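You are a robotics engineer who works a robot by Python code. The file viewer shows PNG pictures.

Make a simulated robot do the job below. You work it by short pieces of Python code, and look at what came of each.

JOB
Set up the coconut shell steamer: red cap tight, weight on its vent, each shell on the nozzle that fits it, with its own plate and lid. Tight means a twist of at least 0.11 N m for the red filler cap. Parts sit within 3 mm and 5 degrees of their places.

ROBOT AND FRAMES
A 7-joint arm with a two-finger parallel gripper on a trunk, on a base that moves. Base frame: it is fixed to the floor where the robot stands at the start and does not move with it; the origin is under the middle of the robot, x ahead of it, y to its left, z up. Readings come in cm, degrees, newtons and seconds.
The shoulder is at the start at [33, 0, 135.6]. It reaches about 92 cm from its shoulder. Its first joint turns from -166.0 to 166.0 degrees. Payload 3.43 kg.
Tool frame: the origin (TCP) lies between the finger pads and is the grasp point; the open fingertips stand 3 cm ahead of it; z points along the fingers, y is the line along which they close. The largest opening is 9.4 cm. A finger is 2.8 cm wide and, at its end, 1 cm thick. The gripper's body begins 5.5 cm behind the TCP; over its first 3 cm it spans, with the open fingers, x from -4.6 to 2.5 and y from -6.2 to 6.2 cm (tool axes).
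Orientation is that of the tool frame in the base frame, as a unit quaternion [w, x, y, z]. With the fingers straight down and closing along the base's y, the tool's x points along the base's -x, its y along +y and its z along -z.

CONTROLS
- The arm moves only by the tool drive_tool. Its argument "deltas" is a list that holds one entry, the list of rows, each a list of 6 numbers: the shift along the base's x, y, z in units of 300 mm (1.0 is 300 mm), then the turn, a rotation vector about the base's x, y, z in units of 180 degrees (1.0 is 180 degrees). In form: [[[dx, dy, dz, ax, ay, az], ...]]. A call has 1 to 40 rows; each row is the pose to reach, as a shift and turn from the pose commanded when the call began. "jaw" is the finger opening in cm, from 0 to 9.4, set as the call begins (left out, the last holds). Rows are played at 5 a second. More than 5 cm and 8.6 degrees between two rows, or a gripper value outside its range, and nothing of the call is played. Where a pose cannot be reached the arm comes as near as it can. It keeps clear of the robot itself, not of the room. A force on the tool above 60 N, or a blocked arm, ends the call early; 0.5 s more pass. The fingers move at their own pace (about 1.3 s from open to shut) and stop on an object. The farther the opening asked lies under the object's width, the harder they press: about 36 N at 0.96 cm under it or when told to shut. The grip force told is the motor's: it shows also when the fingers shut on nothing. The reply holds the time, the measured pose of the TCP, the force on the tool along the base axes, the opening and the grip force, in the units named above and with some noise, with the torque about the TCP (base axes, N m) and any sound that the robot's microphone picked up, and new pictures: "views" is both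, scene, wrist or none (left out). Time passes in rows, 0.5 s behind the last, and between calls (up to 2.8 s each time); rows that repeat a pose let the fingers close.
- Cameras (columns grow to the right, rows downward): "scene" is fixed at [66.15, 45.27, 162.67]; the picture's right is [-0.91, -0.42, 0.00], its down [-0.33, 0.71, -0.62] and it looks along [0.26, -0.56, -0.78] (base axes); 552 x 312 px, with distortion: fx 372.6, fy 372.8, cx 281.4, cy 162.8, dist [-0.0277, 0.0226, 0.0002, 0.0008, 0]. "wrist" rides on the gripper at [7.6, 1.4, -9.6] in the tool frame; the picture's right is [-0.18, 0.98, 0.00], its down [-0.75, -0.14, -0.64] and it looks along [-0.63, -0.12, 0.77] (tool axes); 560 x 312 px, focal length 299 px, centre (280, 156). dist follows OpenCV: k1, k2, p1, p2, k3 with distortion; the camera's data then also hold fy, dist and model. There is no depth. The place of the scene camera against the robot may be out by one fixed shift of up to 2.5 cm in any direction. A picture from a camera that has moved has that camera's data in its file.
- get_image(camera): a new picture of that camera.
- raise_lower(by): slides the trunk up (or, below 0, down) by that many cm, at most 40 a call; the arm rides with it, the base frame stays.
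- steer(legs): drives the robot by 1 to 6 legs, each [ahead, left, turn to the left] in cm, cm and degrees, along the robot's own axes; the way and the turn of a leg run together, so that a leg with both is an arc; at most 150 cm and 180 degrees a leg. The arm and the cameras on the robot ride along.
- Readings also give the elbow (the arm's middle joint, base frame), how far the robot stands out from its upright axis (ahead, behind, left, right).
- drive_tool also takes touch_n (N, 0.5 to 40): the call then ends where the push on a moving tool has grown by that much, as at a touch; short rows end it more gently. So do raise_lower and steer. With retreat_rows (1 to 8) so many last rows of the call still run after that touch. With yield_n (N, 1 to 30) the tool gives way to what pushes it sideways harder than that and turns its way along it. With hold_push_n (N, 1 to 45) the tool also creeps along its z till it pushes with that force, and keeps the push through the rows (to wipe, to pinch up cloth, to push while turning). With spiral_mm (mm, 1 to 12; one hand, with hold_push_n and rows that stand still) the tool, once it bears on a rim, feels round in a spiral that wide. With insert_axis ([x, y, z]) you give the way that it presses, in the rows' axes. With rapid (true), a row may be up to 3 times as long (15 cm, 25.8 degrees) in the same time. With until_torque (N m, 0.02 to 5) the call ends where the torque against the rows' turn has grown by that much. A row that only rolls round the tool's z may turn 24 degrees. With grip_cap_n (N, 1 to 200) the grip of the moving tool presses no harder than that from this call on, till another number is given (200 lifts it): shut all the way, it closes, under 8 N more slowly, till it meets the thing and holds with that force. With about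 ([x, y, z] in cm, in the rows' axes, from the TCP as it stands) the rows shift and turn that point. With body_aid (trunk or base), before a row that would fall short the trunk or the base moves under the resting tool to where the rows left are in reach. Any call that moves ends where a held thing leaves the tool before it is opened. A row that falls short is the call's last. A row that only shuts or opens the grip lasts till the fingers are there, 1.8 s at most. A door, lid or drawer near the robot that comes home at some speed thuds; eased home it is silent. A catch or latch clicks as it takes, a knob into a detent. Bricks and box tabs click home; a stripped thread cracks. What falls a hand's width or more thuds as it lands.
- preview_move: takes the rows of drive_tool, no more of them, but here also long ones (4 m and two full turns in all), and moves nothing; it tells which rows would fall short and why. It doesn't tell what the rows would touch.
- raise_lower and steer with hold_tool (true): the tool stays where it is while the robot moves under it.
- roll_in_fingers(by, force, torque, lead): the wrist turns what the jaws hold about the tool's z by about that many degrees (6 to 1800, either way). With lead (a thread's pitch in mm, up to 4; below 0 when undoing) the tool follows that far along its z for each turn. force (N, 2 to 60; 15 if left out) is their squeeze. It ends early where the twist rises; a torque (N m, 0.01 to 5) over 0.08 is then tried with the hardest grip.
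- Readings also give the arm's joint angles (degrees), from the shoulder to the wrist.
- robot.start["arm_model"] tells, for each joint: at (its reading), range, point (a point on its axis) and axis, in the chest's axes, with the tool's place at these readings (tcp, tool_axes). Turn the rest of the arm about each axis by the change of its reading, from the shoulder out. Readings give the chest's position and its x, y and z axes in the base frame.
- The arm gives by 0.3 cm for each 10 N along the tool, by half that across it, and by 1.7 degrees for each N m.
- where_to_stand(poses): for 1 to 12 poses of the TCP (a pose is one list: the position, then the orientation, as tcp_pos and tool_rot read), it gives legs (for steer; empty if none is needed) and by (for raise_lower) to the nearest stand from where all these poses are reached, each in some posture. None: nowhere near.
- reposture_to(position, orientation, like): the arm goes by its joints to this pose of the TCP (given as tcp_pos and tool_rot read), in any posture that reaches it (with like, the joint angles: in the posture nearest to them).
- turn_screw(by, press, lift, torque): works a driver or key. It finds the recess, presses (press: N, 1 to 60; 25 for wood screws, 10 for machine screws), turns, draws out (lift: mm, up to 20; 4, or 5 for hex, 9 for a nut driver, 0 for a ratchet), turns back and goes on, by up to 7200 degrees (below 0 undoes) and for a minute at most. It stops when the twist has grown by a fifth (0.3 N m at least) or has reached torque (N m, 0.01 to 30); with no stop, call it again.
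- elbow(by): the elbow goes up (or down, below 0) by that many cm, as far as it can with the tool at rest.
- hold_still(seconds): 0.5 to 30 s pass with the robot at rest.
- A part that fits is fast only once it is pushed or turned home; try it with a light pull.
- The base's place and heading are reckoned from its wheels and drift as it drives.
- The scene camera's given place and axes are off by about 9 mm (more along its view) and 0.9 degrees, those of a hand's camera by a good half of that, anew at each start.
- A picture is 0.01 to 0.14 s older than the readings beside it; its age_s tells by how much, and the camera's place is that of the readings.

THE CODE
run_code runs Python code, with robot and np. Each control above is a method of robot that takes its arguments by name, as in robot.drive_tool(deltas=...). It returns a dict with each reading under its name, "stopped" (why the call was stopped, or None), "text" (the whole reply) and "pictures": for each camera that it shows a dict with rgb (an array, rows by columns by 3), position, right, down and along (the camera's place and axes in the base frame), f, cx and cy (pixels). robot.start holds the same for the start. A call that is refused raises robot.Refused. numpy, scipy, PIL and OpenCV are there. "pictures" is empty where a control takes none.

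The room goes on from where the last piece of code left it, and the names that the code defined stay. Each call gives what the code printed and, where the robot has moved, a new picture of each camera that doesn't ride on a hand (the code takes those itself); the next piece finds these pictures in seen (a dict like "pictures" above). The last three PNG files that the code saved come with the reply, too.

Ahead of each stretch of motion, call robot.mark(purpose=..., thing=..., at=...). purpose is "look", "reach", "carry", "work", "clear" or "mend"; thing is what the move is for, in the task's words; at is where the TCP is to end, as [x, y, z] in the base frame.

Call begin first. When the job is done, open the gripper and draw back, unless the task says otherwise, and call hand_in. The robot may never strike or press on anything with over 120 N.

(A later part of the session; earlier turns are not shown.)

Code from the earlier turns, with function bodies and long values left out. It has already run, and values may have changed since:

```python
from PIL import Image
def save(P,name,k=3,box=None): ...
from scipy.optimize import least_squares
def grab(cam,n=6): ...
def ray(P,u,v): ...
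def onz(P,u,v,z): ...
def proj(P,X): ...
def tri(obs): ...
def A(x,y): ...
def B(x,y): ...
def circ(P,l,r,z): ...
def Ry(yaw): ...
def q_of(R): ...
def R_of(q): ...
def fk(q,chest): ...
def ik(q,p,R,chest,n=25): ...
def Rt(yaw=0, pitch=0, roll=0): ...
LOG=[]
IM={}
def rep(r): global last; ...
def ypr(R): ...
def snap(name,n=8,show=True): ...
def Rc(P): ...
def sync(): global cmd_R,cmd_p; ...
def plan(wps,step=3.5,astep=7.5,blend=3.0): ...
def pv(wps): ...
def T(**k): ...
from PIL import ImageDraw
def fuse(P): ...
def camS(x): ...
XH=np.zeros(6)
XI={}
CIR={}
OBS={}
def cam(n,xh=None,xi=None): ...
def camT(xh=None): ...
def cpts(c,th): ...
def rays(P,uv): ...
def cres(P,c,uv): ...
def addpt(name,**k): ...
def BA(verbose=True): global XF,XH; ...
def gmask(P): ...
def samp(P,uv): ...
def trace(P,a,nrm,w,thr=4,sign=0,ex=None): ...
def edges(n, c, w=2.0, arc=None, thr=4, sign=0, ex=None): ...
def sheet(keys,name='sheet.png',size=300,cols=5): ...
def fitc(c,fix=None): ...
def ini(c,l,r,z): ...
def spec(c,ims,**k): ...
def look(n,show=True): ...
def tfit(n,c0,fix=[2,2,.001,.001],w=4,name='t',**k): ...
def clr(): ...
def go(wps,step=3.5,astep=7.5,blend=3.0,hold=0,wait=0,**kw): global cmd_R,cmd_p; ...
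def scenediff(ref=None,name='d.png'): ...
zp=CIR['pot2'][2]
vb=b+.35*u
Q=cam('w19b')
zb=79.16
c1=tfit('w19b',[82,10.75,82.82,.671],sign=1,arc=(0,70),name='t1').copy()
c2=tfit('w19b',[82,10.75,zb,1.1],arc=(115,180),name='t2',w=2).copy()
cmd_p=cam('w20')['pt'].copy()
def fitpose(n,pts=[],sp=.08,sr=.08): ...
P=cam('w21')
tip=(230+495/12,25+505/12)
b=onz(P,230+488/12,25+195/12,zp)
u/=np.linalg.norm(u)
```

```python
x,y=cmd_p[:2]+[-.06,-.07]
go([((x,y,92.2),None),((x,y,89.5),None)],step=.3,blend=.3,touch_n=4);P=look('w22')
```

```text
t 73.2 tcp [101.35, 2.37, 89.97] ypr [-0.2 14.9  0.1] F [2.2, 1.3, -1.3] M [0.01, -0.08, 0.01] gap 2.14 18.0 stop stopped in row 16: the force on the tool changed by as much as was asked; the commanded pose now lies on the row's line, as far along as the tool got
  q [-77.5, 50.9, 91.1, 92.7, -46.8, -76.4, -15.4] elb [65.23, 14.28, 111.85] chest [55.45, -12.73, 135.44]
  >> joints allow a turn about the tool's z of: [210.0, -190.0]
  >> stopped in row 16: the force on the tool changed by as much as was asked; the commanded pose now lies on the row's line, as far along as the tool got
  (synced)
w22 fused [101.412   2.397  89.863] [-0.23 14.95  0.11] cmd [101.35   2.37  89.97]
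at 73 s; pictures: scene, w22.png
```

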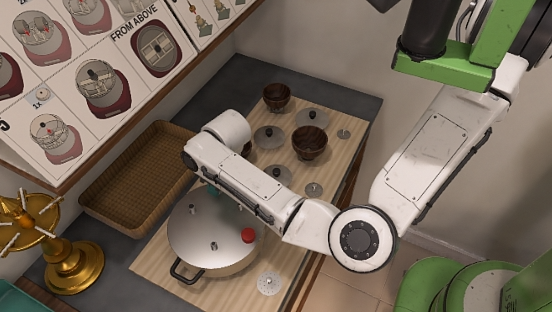

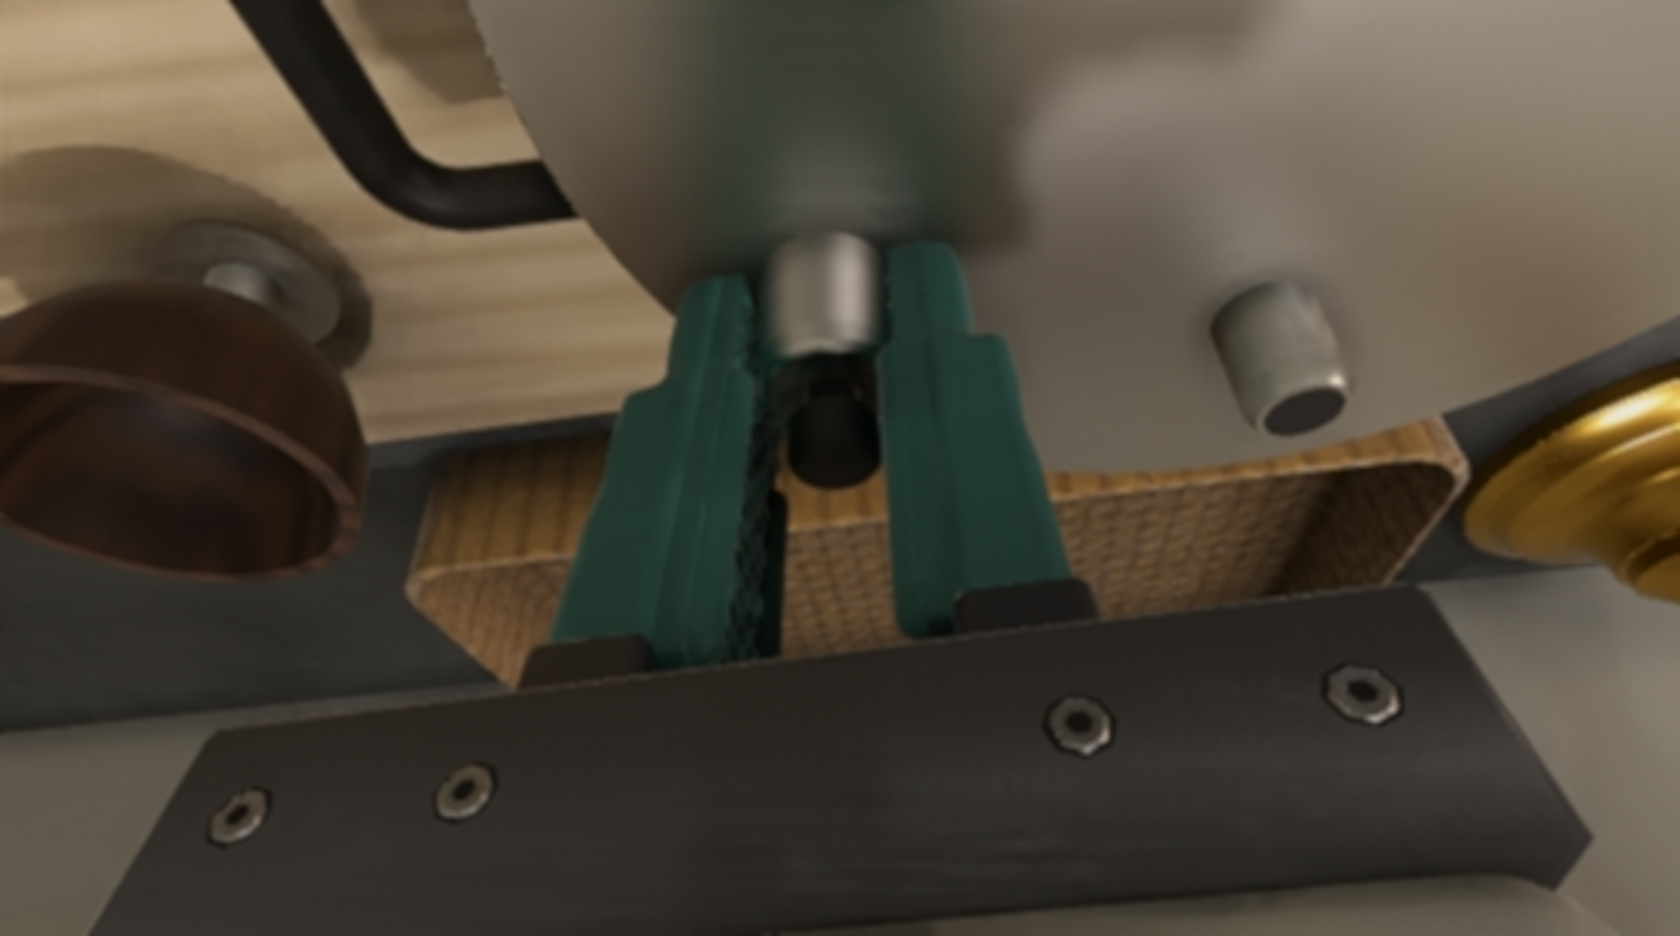

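```python
robot.mark(purpose='work',thing='weight',at=[101.45,2.42,89.8])
go([(cmd_p+[.04,.02,-.3],None)],step=.3,hold=2);P=look('w23',False)
for n in ('w22','w23'):
    edges(n,'pot2',w=3.5,ex=lambda x,y:((x>700)&(x<900))|((x<600)&(y>150)&(y<230)));edges(n,'nL',w=3,sign=1);fitpose(n)
```

```text
t 74.3 tcp [101.35, 2.38, 89.96] ypr [-0.2 15.1  0.1] F [1.5, 0.1, 5.2] M [0.06, -0.02, -0.03] gap 2.14 16.9 stop None
  q [-77.5, 50.8, 91.1, 92.6, -46.8, -76.3, -15.4] elb [65.23, 14.28, 111.85] chest [55.42, -12.74, 135.46]
  >> mean force: [1.81, 0.88, 5.76]
  >> joints allow a turn about the tool's z of: [210.0, -190.0]
w23 fused [101.408   2.401  89.851] [-0.23 15.04  0.11] cmd [101.39   2.39  89.67]
w22 pose corr [ 0.141  0.069 -0.047 -0.045  0.06   0.004] pt [101.553   2.466  89.816] {'pot2': 0.19, 'nL': 0.09}
w23 pose corr [ 0.13   0.066 -0.037 -0.086  0.054  0.01 ] pt [101.538   2.467  89.814] {'pot2': 0.18, 'nL': 0.11}
at 74 s; pictures: scene
```

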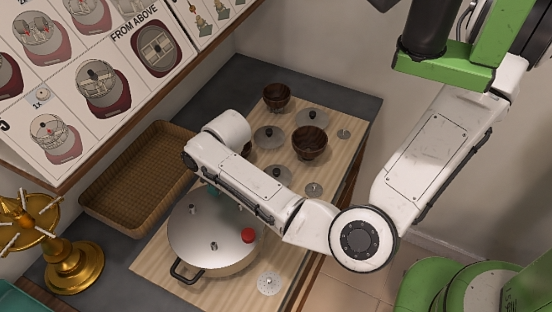

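```python
cmd_p=cmd_p+[.14,.07,-.08]
robot.mark(purpose='reach',thing='small shell',at=[104.35,-13.13,86.8])
go([((101.3,2.46,94.6),Rt(0,16)),((103.6,-13.13,93.5),Rt(0,20))],jaw=9.4,wait=3,blend=1.5,hold=1);P=look('w24')
S2=scenediff()
```

```text
t 78.3 tcp [103.53, -13.34, 93.55] ypr [-0.1 19.7  0.2] F [-0.6, 0.0, 1.0] M [-0.01, 0.01, 0.01] gap 9.39 0.1 stop None
  q [-60.3, 47.8, 87.4, 102.1, -36.9, -84.2, -36.5] elb [72.49, 9.34, 110.62] chest [55.44, -12.75, 135.47]
  >> joints allow a turn about the tool's z of: [260.0, -170.0]
w24 fused [103.606 -13.355  93.413] [-0.06 19.68  0.19] cmd [103.6  -13.13  93.5 ]
at 78 s; pictures: scene, w24.png, d.png
```

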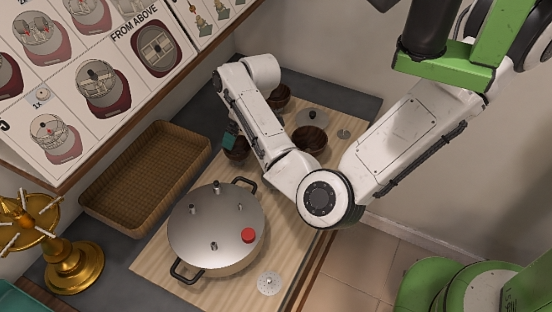

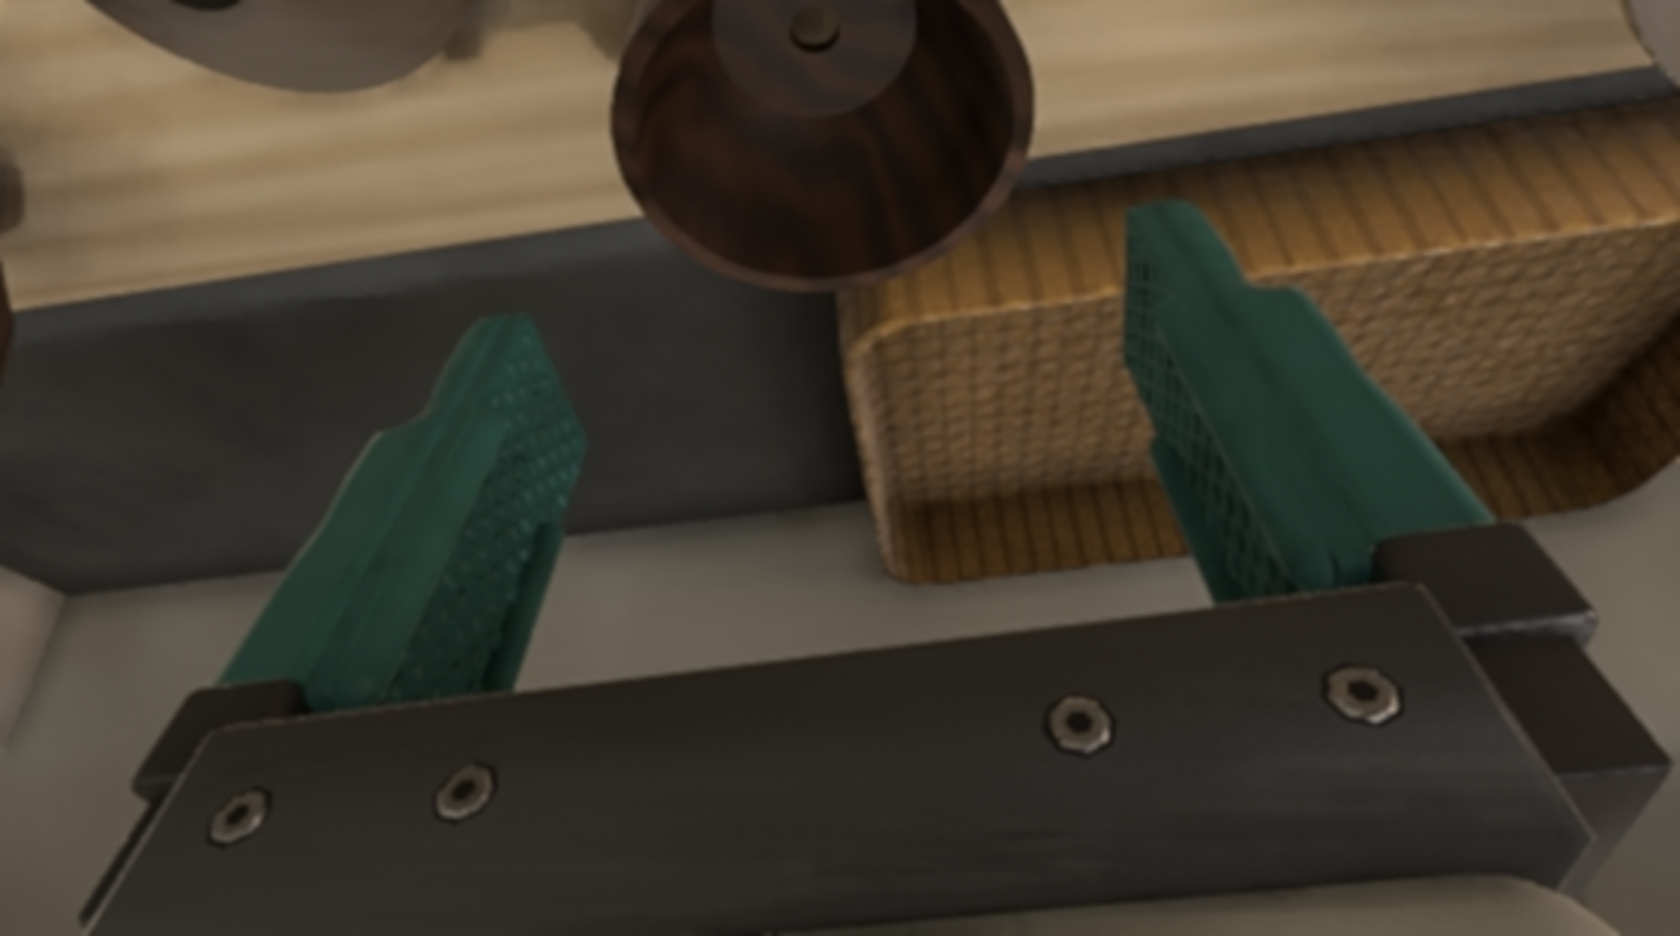

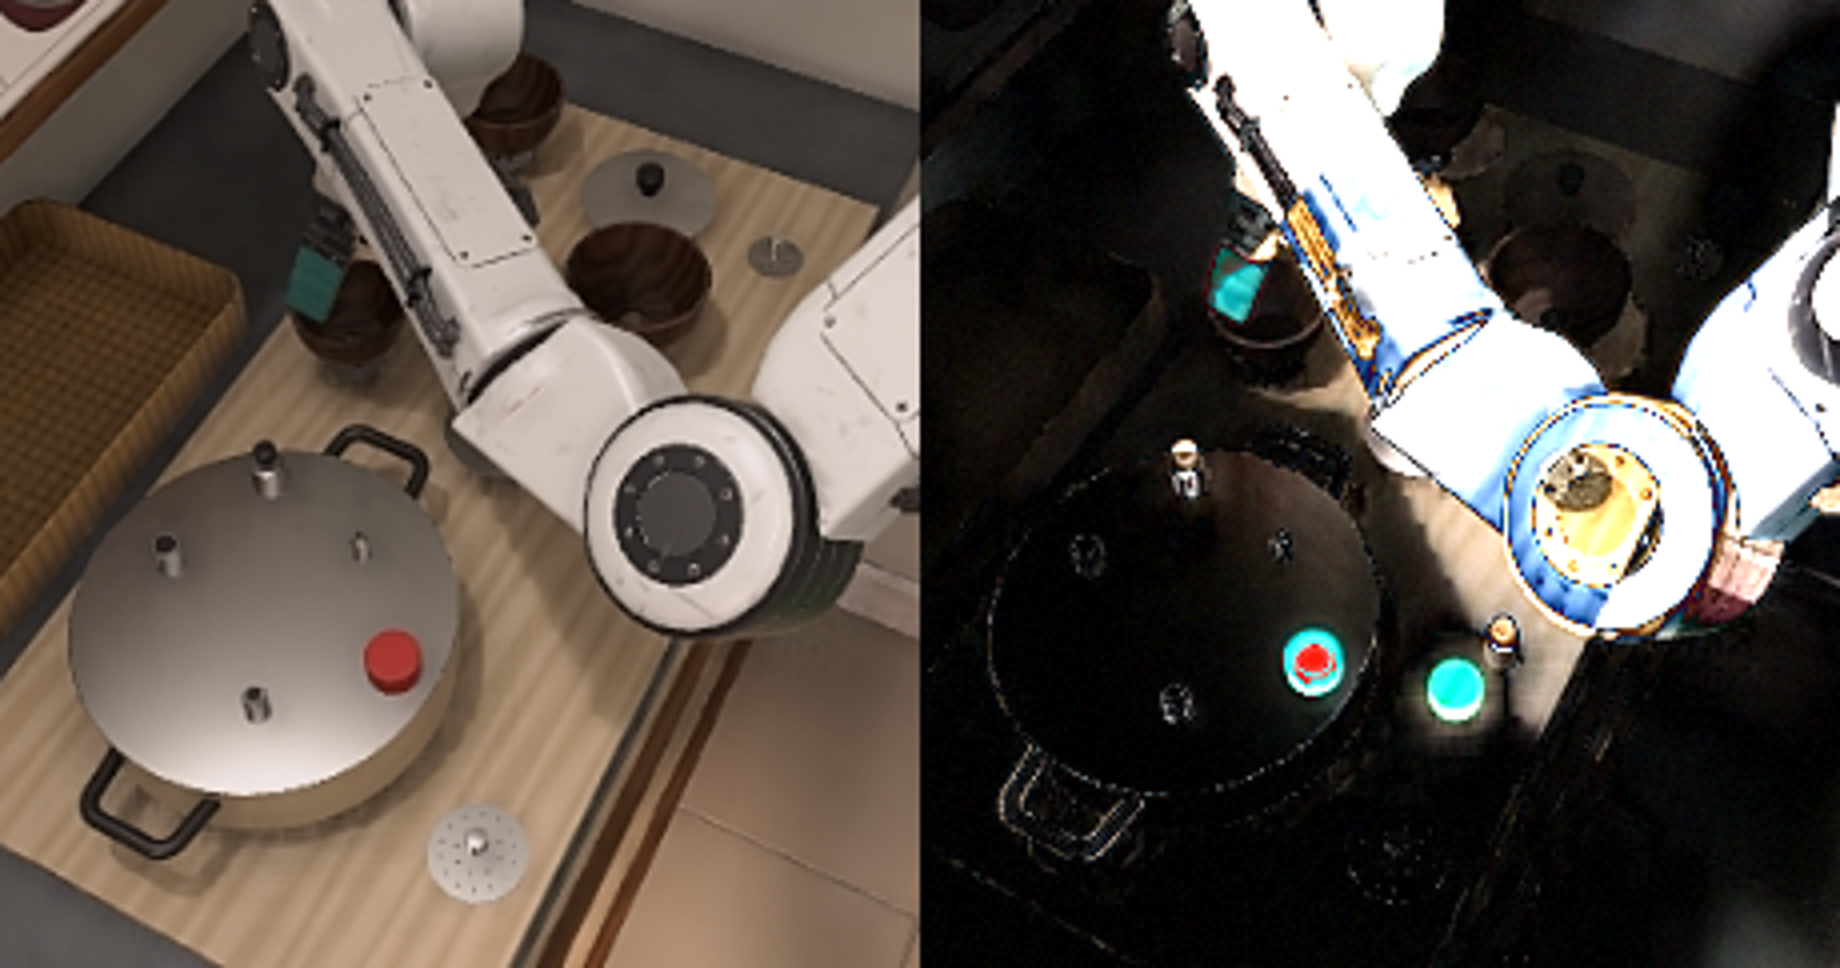

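```python
edges('w24','lidM',w=3,arc=(0,100),ex=lambda x,y:x>430);edges('w24','pot2',w=3);fitpose('w24')
OBS.pop(('w1','shS'),None);OBS.pop(('S0','shS'),None)
CIR['shS'][3]=4.08
for it,w in enumerate((3.5,2,1.5)):
    for n in('w20','w21','w22','w24'): edges(n,'shS',w=w,arc=(0,95),thr=2)
    print(fitc('shS'))
P=cam('w24');
CIR['holeS']=np.r_[onz(P,815/3,28/3,81.94),.56];CIR['floorS']=np.r_[CIR['holeS'][:3],2.2]
edges('w24','floorS',w=3,thr=1,sign=-1);print(fitc('floorS',[2,2,.001,2]),CIR['holeS'])
CIR['inS']=CIR['shS']-[0,0,0,.35]
for n in('w20','w21','w22','w24'): edges(n,'inS',w=2,thr=2,sign=1)
print(fitc('inS'))
sheet([(n,c) for c in('shS','inS') for n in('w20','w21','w22','w24')]+[('w24','floorS'),('w24','holeS'),('w24','lidM')],size=400,cols=4)
```

```text
w24 pose corr [ 0.007  0.068 -0.014  0.015  0.003 -0.002] pt [103.613 -13.288  93.399] {'lidM': 0.08}
[104.519 -13.105  85.65    4.098]
[104.513 -13.116  85.671   4.054]
[104.519 -13.13   85.677   4.036]
[104.823 -13.123  81.94    2.225] [104.759 -13.112  81.94    0.56 ]
[104.696 -13.148  85.737   3.703]
at 78 s; pictures: sheet.png
```

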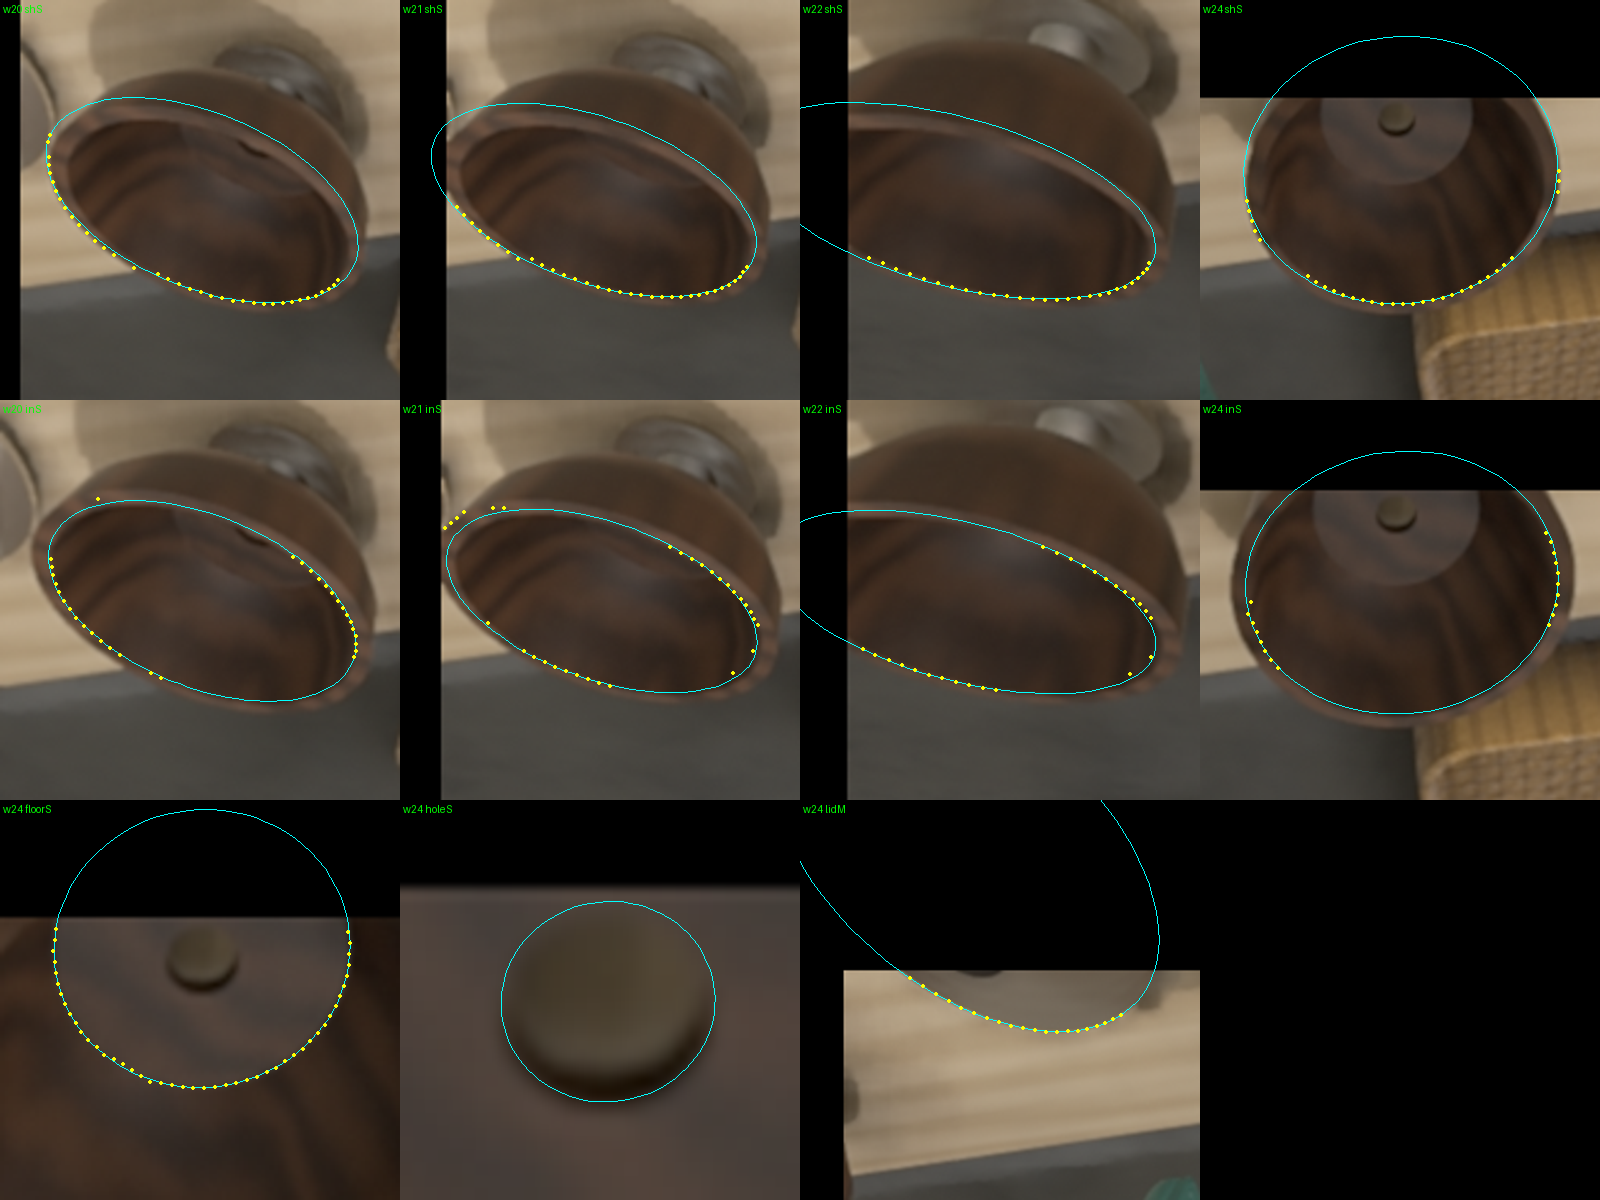

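```python
def trace(P,a,nrm,w,thr=4,sign=0,ex=None):
    m=gmask(P);H,Wd=m.shape
    ok=(a[:,0]>2)&(a[:,0]<Wd-2)&(a[:,1]>2)&(a[:,1]<H-2);a=a[ok];nrm=nrm[ok]
    ok=~m[a[:,1].astype(int),a[:,0].astype(int)]
    if ex is not None: ok&=~ex(a[:,0]*3,a[:,1]*3)
    a=a[ok];nrm=nrm[ok]
    if len(a)==0: return np.zeros((0,2))
    s=np.arange(-w-.3,w+.31,.1);pr=samp(P,a[:,None]+s[None,:,None]*nrm[:,None]);g=np.gradient(pr,.1,axis=1)
    if sign==2:   # shell rim to background: along the colour step, square to the rim's own colour when the background is dark
        bg=samp(P,a+(w+1.5)*nrm);rim=np.median(samp(P,a-1.6*nrm),0);d=bg-rim;u=rim/np.linalg.norm(rim)
        dark=(d@u)<25;d[dark]-=np.outer(d[dark]@u,u);d/=np.linalg.norm(d,axis=1)[:,None]+1e-6;g=(g*d[:,None]).sum(2)
    else: g=np.linalg.norm(g,axis=2)/1.7 if sign==0 else sign*g.mean(2)
    i=g.argmax(1);ok=(i>1)&(i<len(s)-2)&(g.max(1)>thr)
    return (a+s[i][:,None]*nrm)[ok]
CIR['inS']=np.array([104.82,-13.15,85.7,3.72]);CIR['shS']=CIR['inS']+[0,0,0,.38]
for w in (2,1.5):
    for n in('w20','w21','w22','w24'): edges(n,'inS',w=w,thr=1.5,sign=1);edges(n,'shS',w=w,arc=(0,90),thr=1.5,sign=2)
    print(fitc('inS'),fitc('shS'))
sheet([(n,c) for c in('shS','inS') for n in('w20','w21','w22','w24')],size=400,cols=4)
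```

```text
[104.847 -13.143  85.719   3.701] [104.819 -13.116  85.73    4.137]
[104.851 -13.142  85.716   3.7  ] [104.844 -13.128  85.726   4.134]
at 78 s; pictures: sheet.png
```

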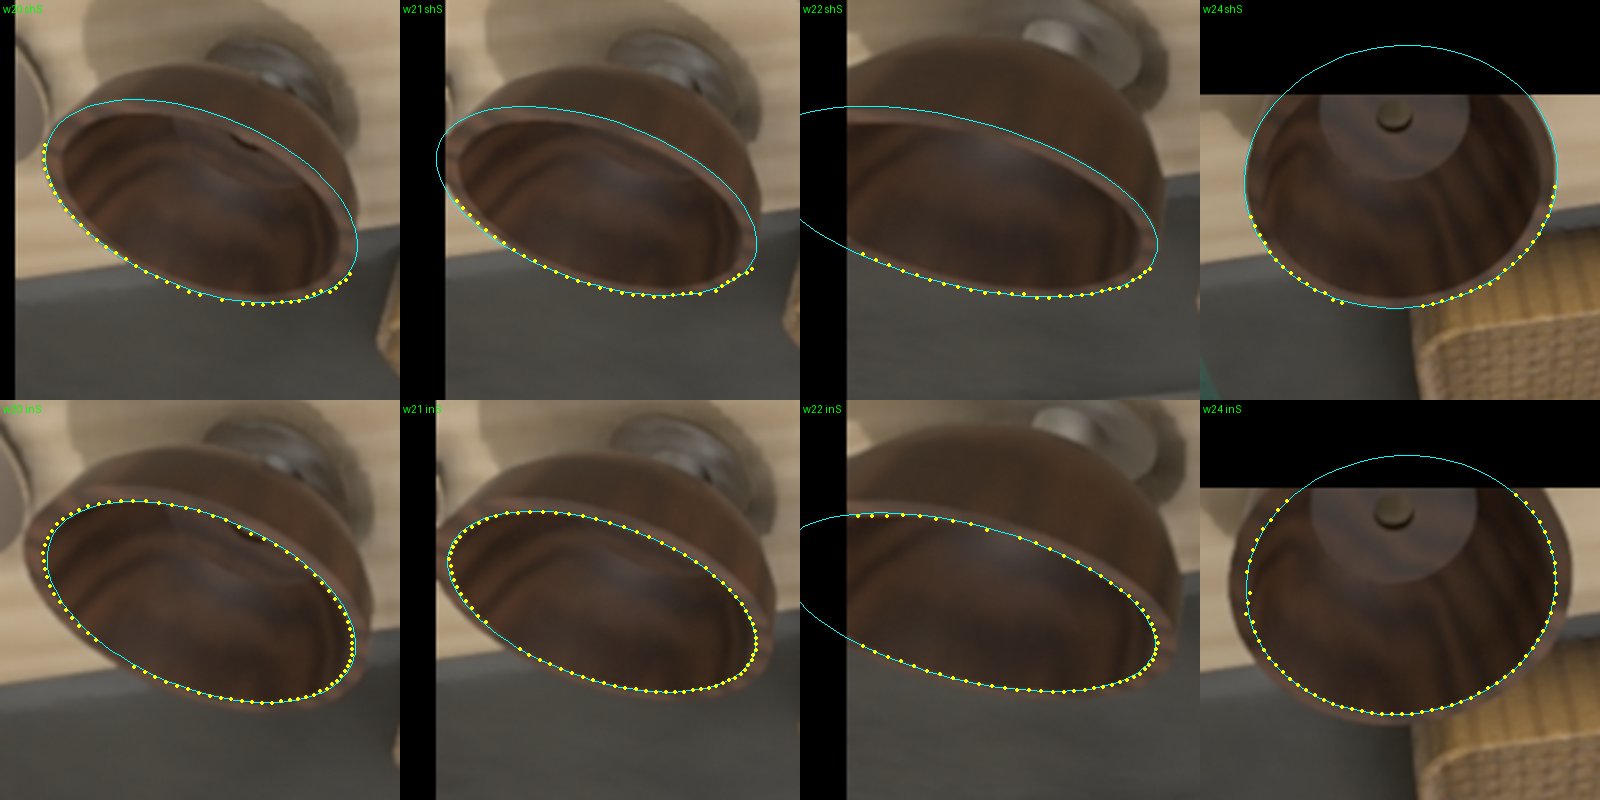

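```python
cmd_p=cam('w24')['pt'].copy()
go([((104.5,-13.135,89.8),None),((104.5,-13.135,86.7),None)],step=2,blend=1,hold=1);P=look('w25')
edges('w25','inS',w=3,thr=1.5,sign=1);edges('w25','floorS',w=2.5,thr=1,sign=-1,arc=(0,75));fitpose('w25');sheet([('w25','inS'),('w25','floorS')],size=500,cols=2)
```

```text
t 79.8 tcp [104.37, -13.22, 86.85] ypr [-0.1 19.7  0.1] F [-0.1, 0.1, 0.0] M [-0.01, 0.01, 0.01] gap 9.39 0.0 stop None
  q [-59.9, 43.5, 89.7, 93.1, -32.9, -75.8, -32.9] elb [71.26, 7.42, 108.62] chest [55.44, -12.74, 135.47]
  >> joints allow a turn about the tool's z of: [260.0, -170.0]
w25 fused [104.409 -13.181  86.744] [-0.11 19.68  0.09] cmd [104.5   -13.135  86.7  ]
w25 pose corr [ 0.039 -0.031  0.007 -0.045 -0.029 -0.   ] pt [104.448 -13.212  86.75 ] {'inS': 0.2, 'floorS': 0.12}
at 80 s; pictures: scene, w25.png, sheet.png
```

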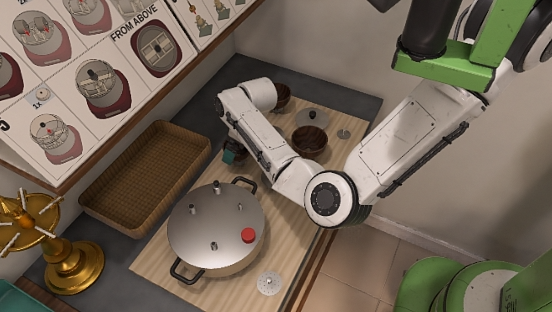

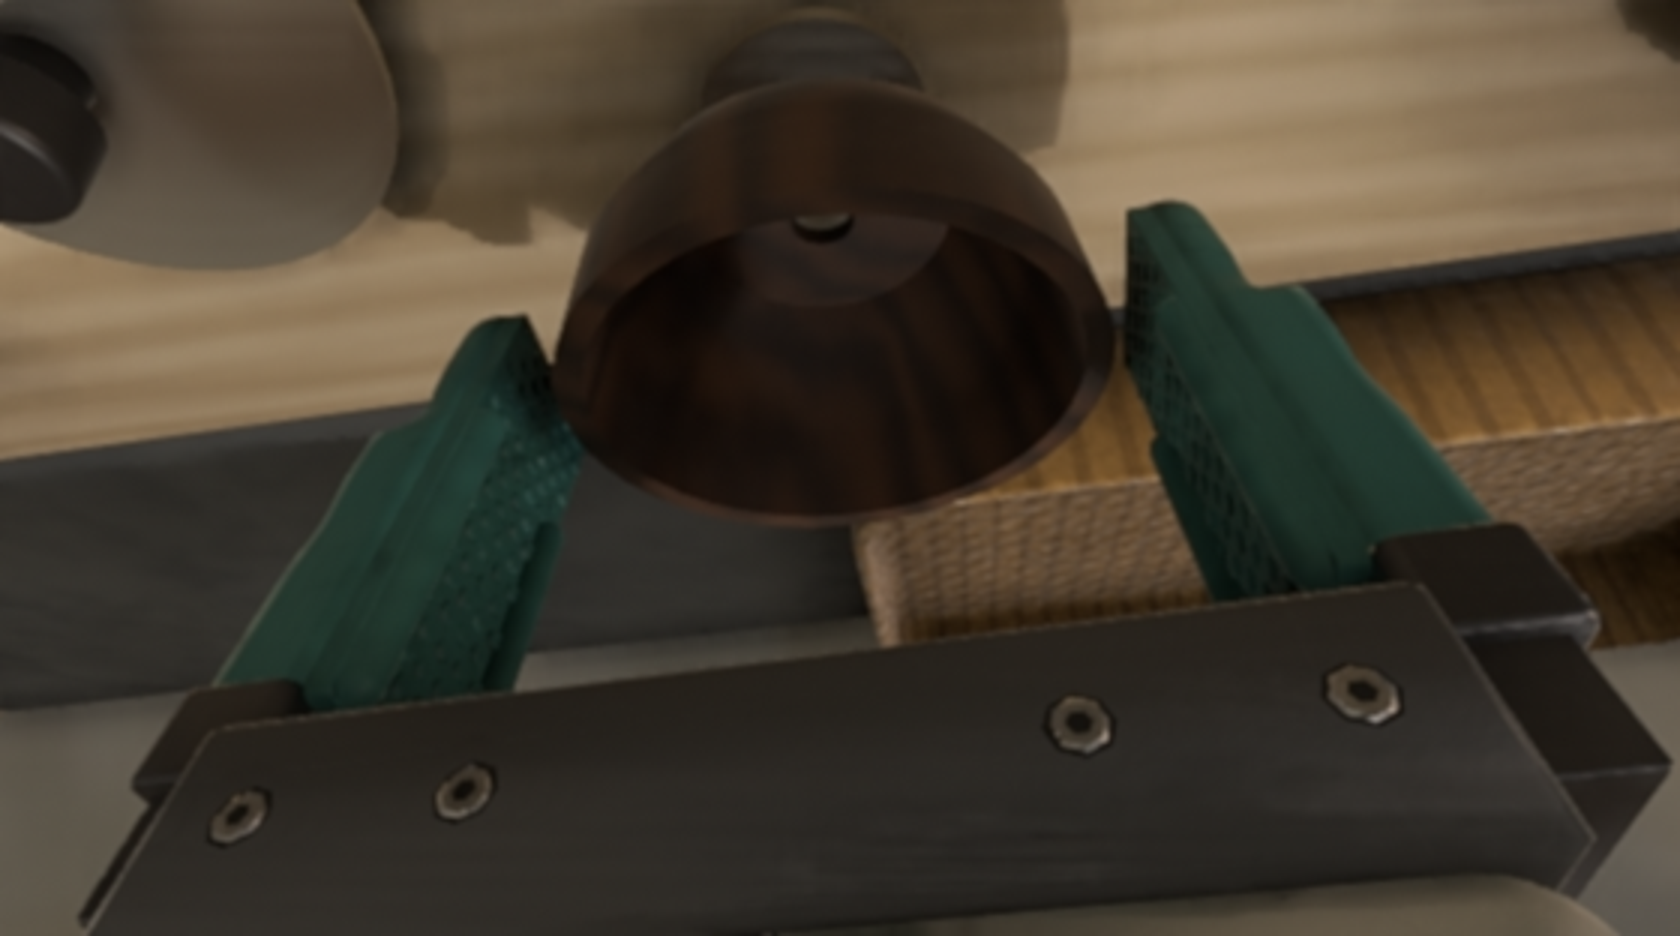

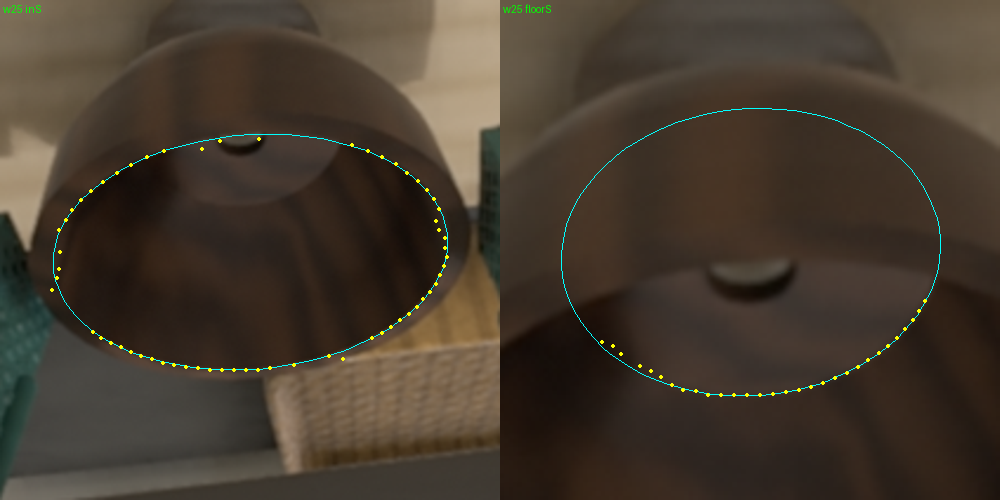

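```python
go([(cmd_p+[0,.06,0],None)],jaw=0,grip_cap_n=28,hold=4);P=look('w26',False)
def cyl(items,name='cyl.png',size=400,cols=4):
    out=Image.new('RGB',(size*cols,size*int(np.ceil(len(items)/cols))))
    for i,(n,cs) in enumerate(items):
        P=cam(n);aa=[proj(P,cpts(c,np.linspace(0,2*np.pi,90))) for c in cs];b=np.clip(np.vstack(aa),0,[560,312]);m=(b.max(0)+b.min(0))/2;h=int((b.max(0)-b.min(0)).max()/2*1.15+4)
        x0,y0=int(m[0])-h,int(m[1])-h;k=size/(2*h)
        im=Image.fromarray((255*(P['f32'].clip(0,255)/255)**.85).astype(np.uint8)).crop((x0,y0,x0+2*h,y0+2*h)).resize((size,size),Image.BICUBIC);d=ImageDraw.Draw(im)
        for a in aa: d.line([tuple(p) for p in (a-[x0,y0])*k],fill=(0,255,255))
        d.text((3,3),f'{n} {x0},{y0} k={k:.2f}',fill=(0,255,0));out.paste(im,(i%cols*size,i//cols*size))
    out.save(name)
def noz(c,r): c=CIR[c];return [c,[c[0],c[1],zp,r],[c[0],c[1],c[2]-.4,r]]
cyl([(n,noz('nS',.5)) for n in('w13','w4','w14','S1')]+[(n,noz('nM2',.7)) for n in('w14','w13','w8','S1')]+[(n,noz('nL',.9)) for n in('w20','w22','w13','S1')])
```

```text
t 81.5 tcp [104.43, -13.22, 86.82] ypr [-0.1 19.7  0.1] F [-1.0, -0.8, -0.1] M [-0.04, 0.02, 0.01] gap 8.09 24.4 stop None
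  q [-59.9, 44.2, 90.2, 93.0, -33.4, -75.4, -33.3] elb [71.61, 7.63, 108.96] chest [55.44, -12.74, 135.4]
  >> mean force: [0.42, 0.2, -0.11]
  >> joints allow a turn about the tool's z of: [260.0, -170.0]
w26 fused [104.522 -13.128  86.763] [-0.07 19.72  0.07] cmd [104.5   -13.075  86.7  ]
at 82 s; pictures: scene, cyl.png
```

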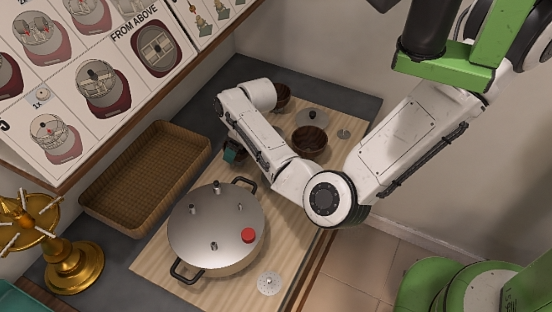

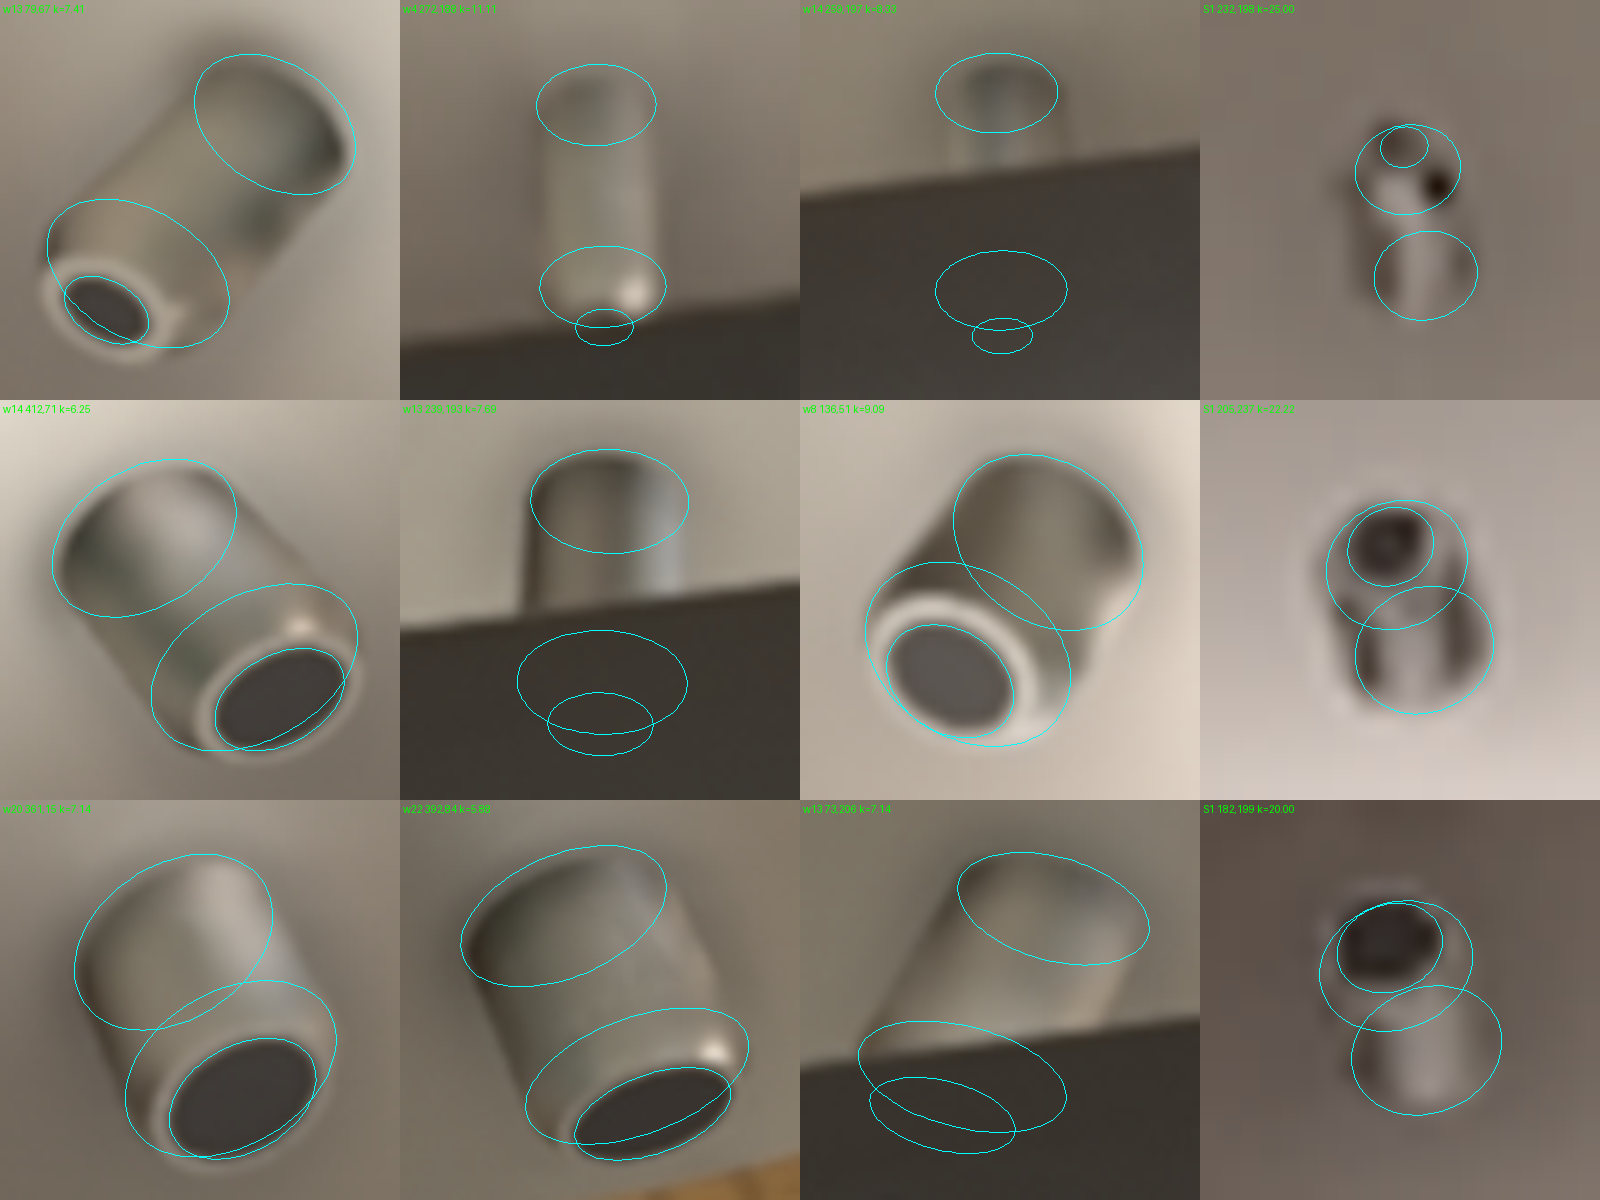

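```python
for c in('nS','nM2','nL'):
    for n in ('S1','w21','w22','w23'): OBS.pop((n,c),None)
    CIR[c][2]=88.37;print(c,fitc(c,[2,2,.001,1]))
robot.mark(purpose='carry',thing='small shell',at=[93.93,4.7,93.75])
go([((102.8,-12.3,96.8),None),((93.93,4.70,98.0),None)],step=3,hold=1);P=look('w27')
```

```text
nS [94.29   4.682 88.37   0.227]
nM2 [94.848 16.15  88.37   0.431]
nL [104.481  10.033  88.37    0.624]
t 84.4 tcp [93.65, 4.68, 98.2] ypr [-0.1 19.7  0.1] F [-0.7, -0.2, -0.8] M [-0.01, 0.02, -0.04] gap 8.09 24.4 stop None
  q [-95.0, 55.4, 94.2, 114.3, -50.6, -81.5, -17.3] elb [56.39, 17.27, 114.31] chest [55.37, -12.83, 135.52]
  >> joints allow a turn about the tool's z of: [110.0, -200.0]
w27 fused [93.754  4.735 98.118] [-0.08 19.66  0.07] cmd [93.93  4.7  98.  ]
at 84 s; pictures: scene, w27.png
```

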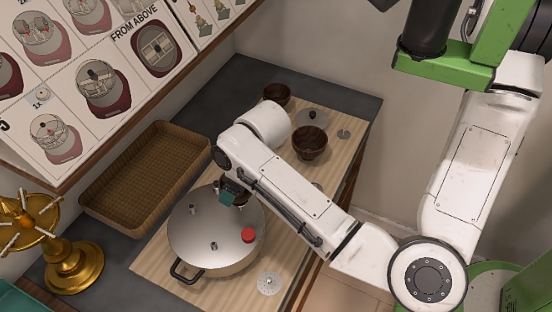

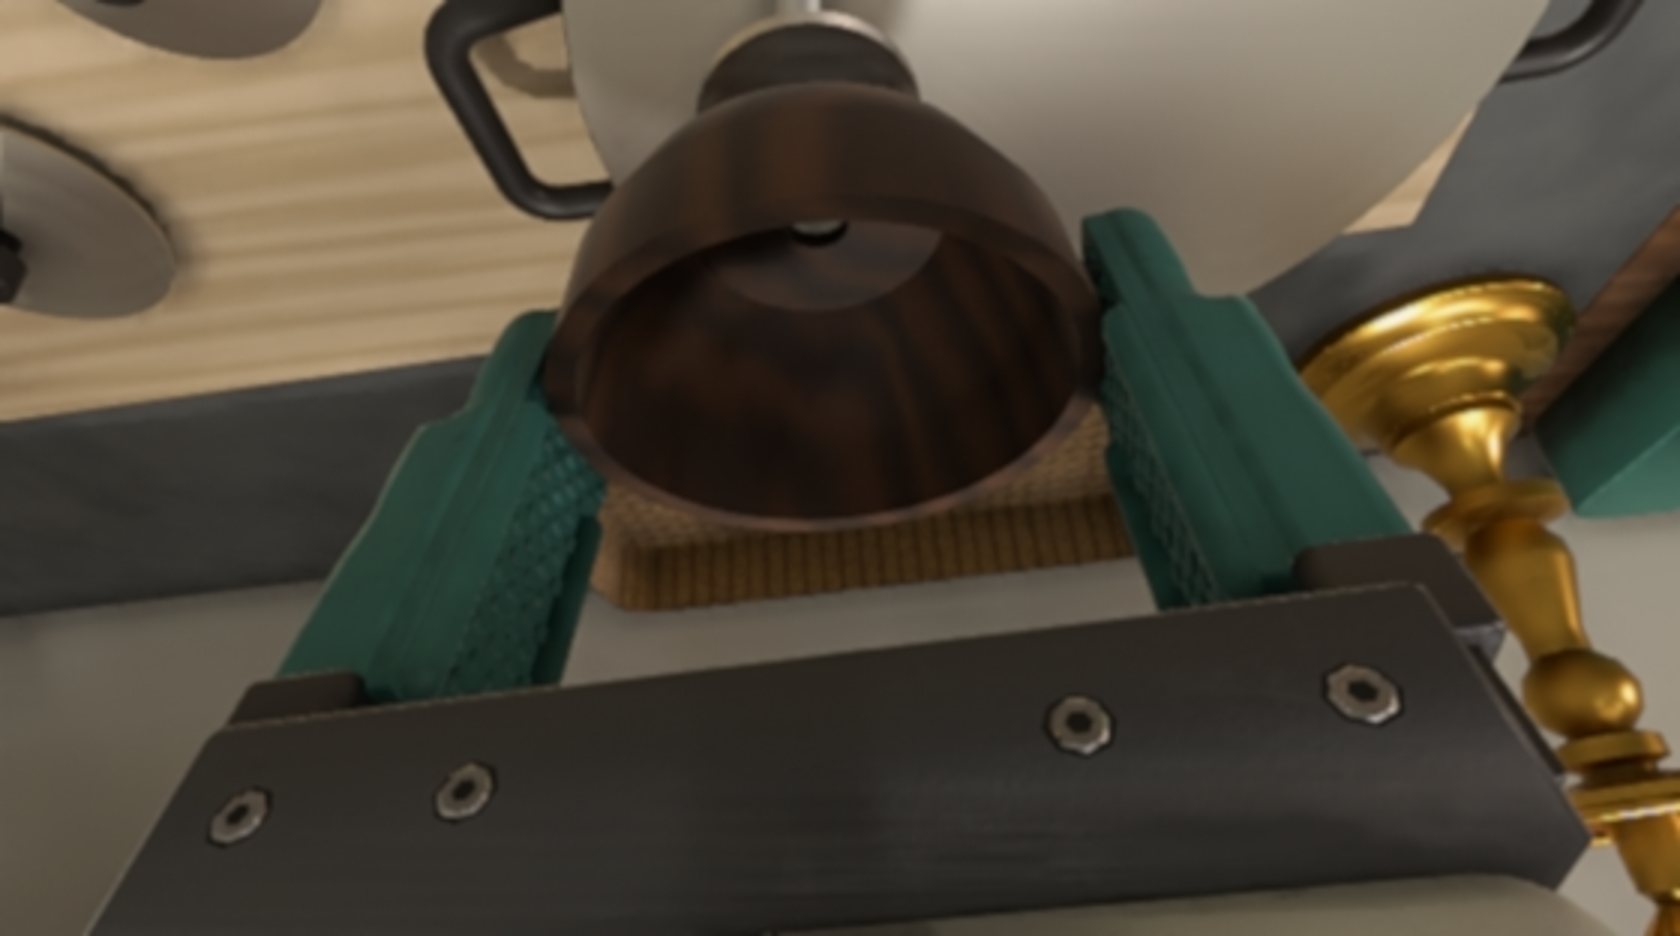

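```python
def inhand(n,ref,specs,base,name='h',ws=(4,2,1.5)):
    # pose of a held part in picture n; its model circles stand where they stood in picture ref
    IM[name]=dict(IM[ref]);IM[name].update(rgb=IM[n]['rgb'],f32=IM[n]['f32'],gap=IM[n]['gap']);XI[name]=XI.get(ref,np.zeros(6)).copy();x0=XI[name].copy()
    for w in ws:
        for c,k in specs.items(): edges(name,c,w=w,**k)
        ks=[(name,c) for c in specs if (name,c) in OBS]
        def f(x):
            C=cam(name,XH,x);return np.concatenate([(x-x0)/[1,1,1,5,5,.3]]+[cres(C,CIR[k[1]],OBS[k])/.25 for k in ks])
        XI[name]=least_squares(f,XI[name],loss='soft_l1').x
    H=cam(name);P=cam(n);Rw=P['Rt']*H['Rt'].inv()
    print({k[1]:round(float(np.median(abs(cres(H,CIR[k[1]],OBS[k])))),2) for k in ks})
    b=P['pt']+Rw.apply(np.array(base)-H['pt']);ax=Rw.apply([0,0,1]);print('base at',b,'offset',b-P['pt'],'tilt deg',np.degrees(ax[:2]))
    sheet(ks,'h.png',size=500,cols=min(3,len(ks)))
    for k in ks: OBS.pop(k)
    return b,ax
CIR['footS']=np.array([104.84,-13.135,zb,2.2]);edges('w25','footS',w=3,arc=(110,180),thr=1.2,sign=1);print(fitc('footS',[.001,.001,1,1]));sheet([('w25','footS')],'a.png',size=600,cols=1)
edges('w27','pot2',w=3,ex=lambda x,y:((x>590)&(x<1180))|((x>1490)&(y>30)&(y<90)));edges('w27','lidS',w=3,arc=(0,100));edges('w27','lidM',w=3,arc=(0,90));fitpose('w27')
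b,ax=inhand('w27','w25',{'inS':dict(thr=1.5,sign=1),'floorS':dict(thr=1,sign=-1,arc=(0,70))},[104.84,-13.135,zb])
```

```text
[104.84  -13.135  78.719   2.038]
w27 pose corr [ 0.038  0.165  0.077 -0.129  0.127 -0.126] pt [93.792  4.901 98.194] {'pot2': 0.15, 'lidS': 0.12, 'lidM': 0.11}
{'inS': 0.1, 'floorS': 0.07}
base at [94.155  4.854 90.678] offset [ 0.363 -0.047 -7.517] tilt deg [0.245 0.166]
at 84 s; pictures: a.png, h.png
```

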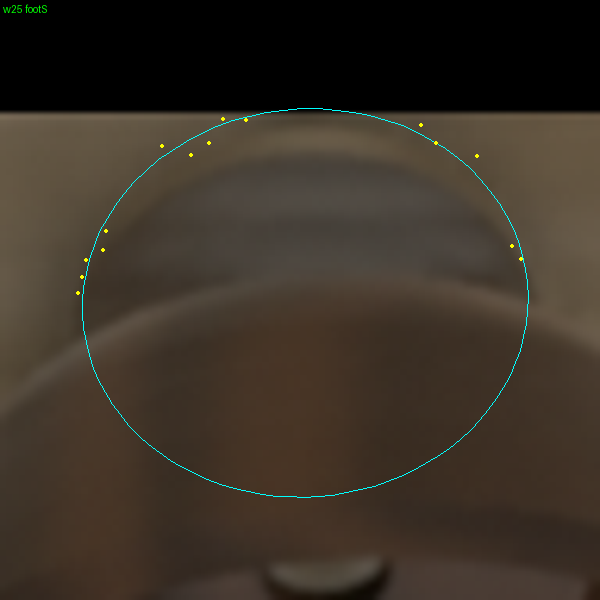

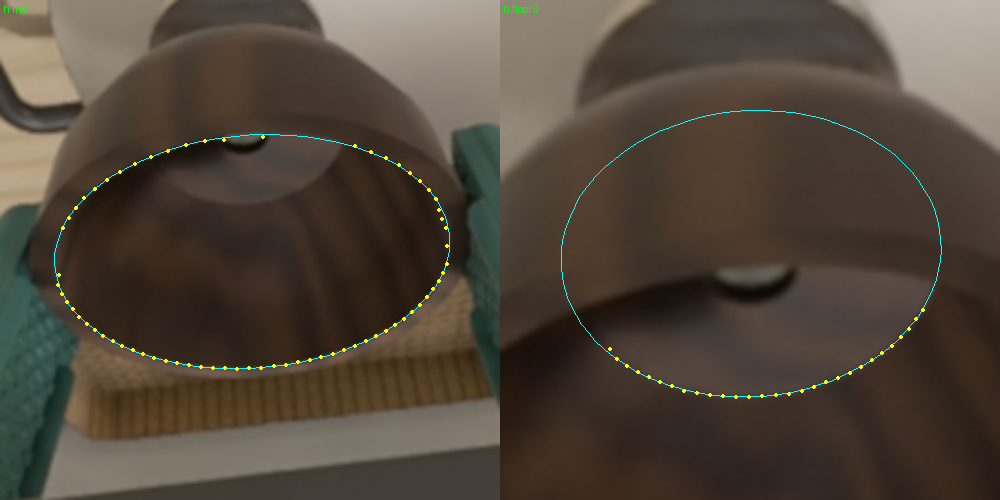

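```python
OBS.pop(('w25','footS'))
cyl([('w27',noz('nS',.5))],size=700,cols=1);sheet([('w27','pot2')],'a.png',size=1100,cols=1)
OBS.pop(('w27','lidS'));OBS.pop(('w27','lidM'));fitpose('w27');P=cam('w27');print(P['pt']+(P['Rt']*cam('h')['Rt'].inv()).apply(np.array([104.84,-13.135,zb])-cam('h')['pt']))
print(IM['w27']['f32'][0:2,252:282].mean((0,2)).round(0));print(proj(P,[[94.29,4.68-.5,87],[94.29,4.68+.5,87],[94.29,4.68,87.5]]))
```

```text
w27 pose corr [ 0.061  0.14  -0.01   0.01  -0.007  0.   ] pt [93.815  4.875 98.107] {'pot2': 0.14}
[94.196  4.848 90.592]
[ 97.  92.  89.  87.  86.  84.  89. 101. 108. 114. 120. 124. 126. 125. 123. 125. 135. 153. 170. 175. 158. 114.  83.  80.  82.  85.  87.  91.  95.
  98.]
[[256.791   5.727]
 [272.294   2.493]
 [264.852   8.905]]
at 84 s; pictures: cyl.png, a.png
```

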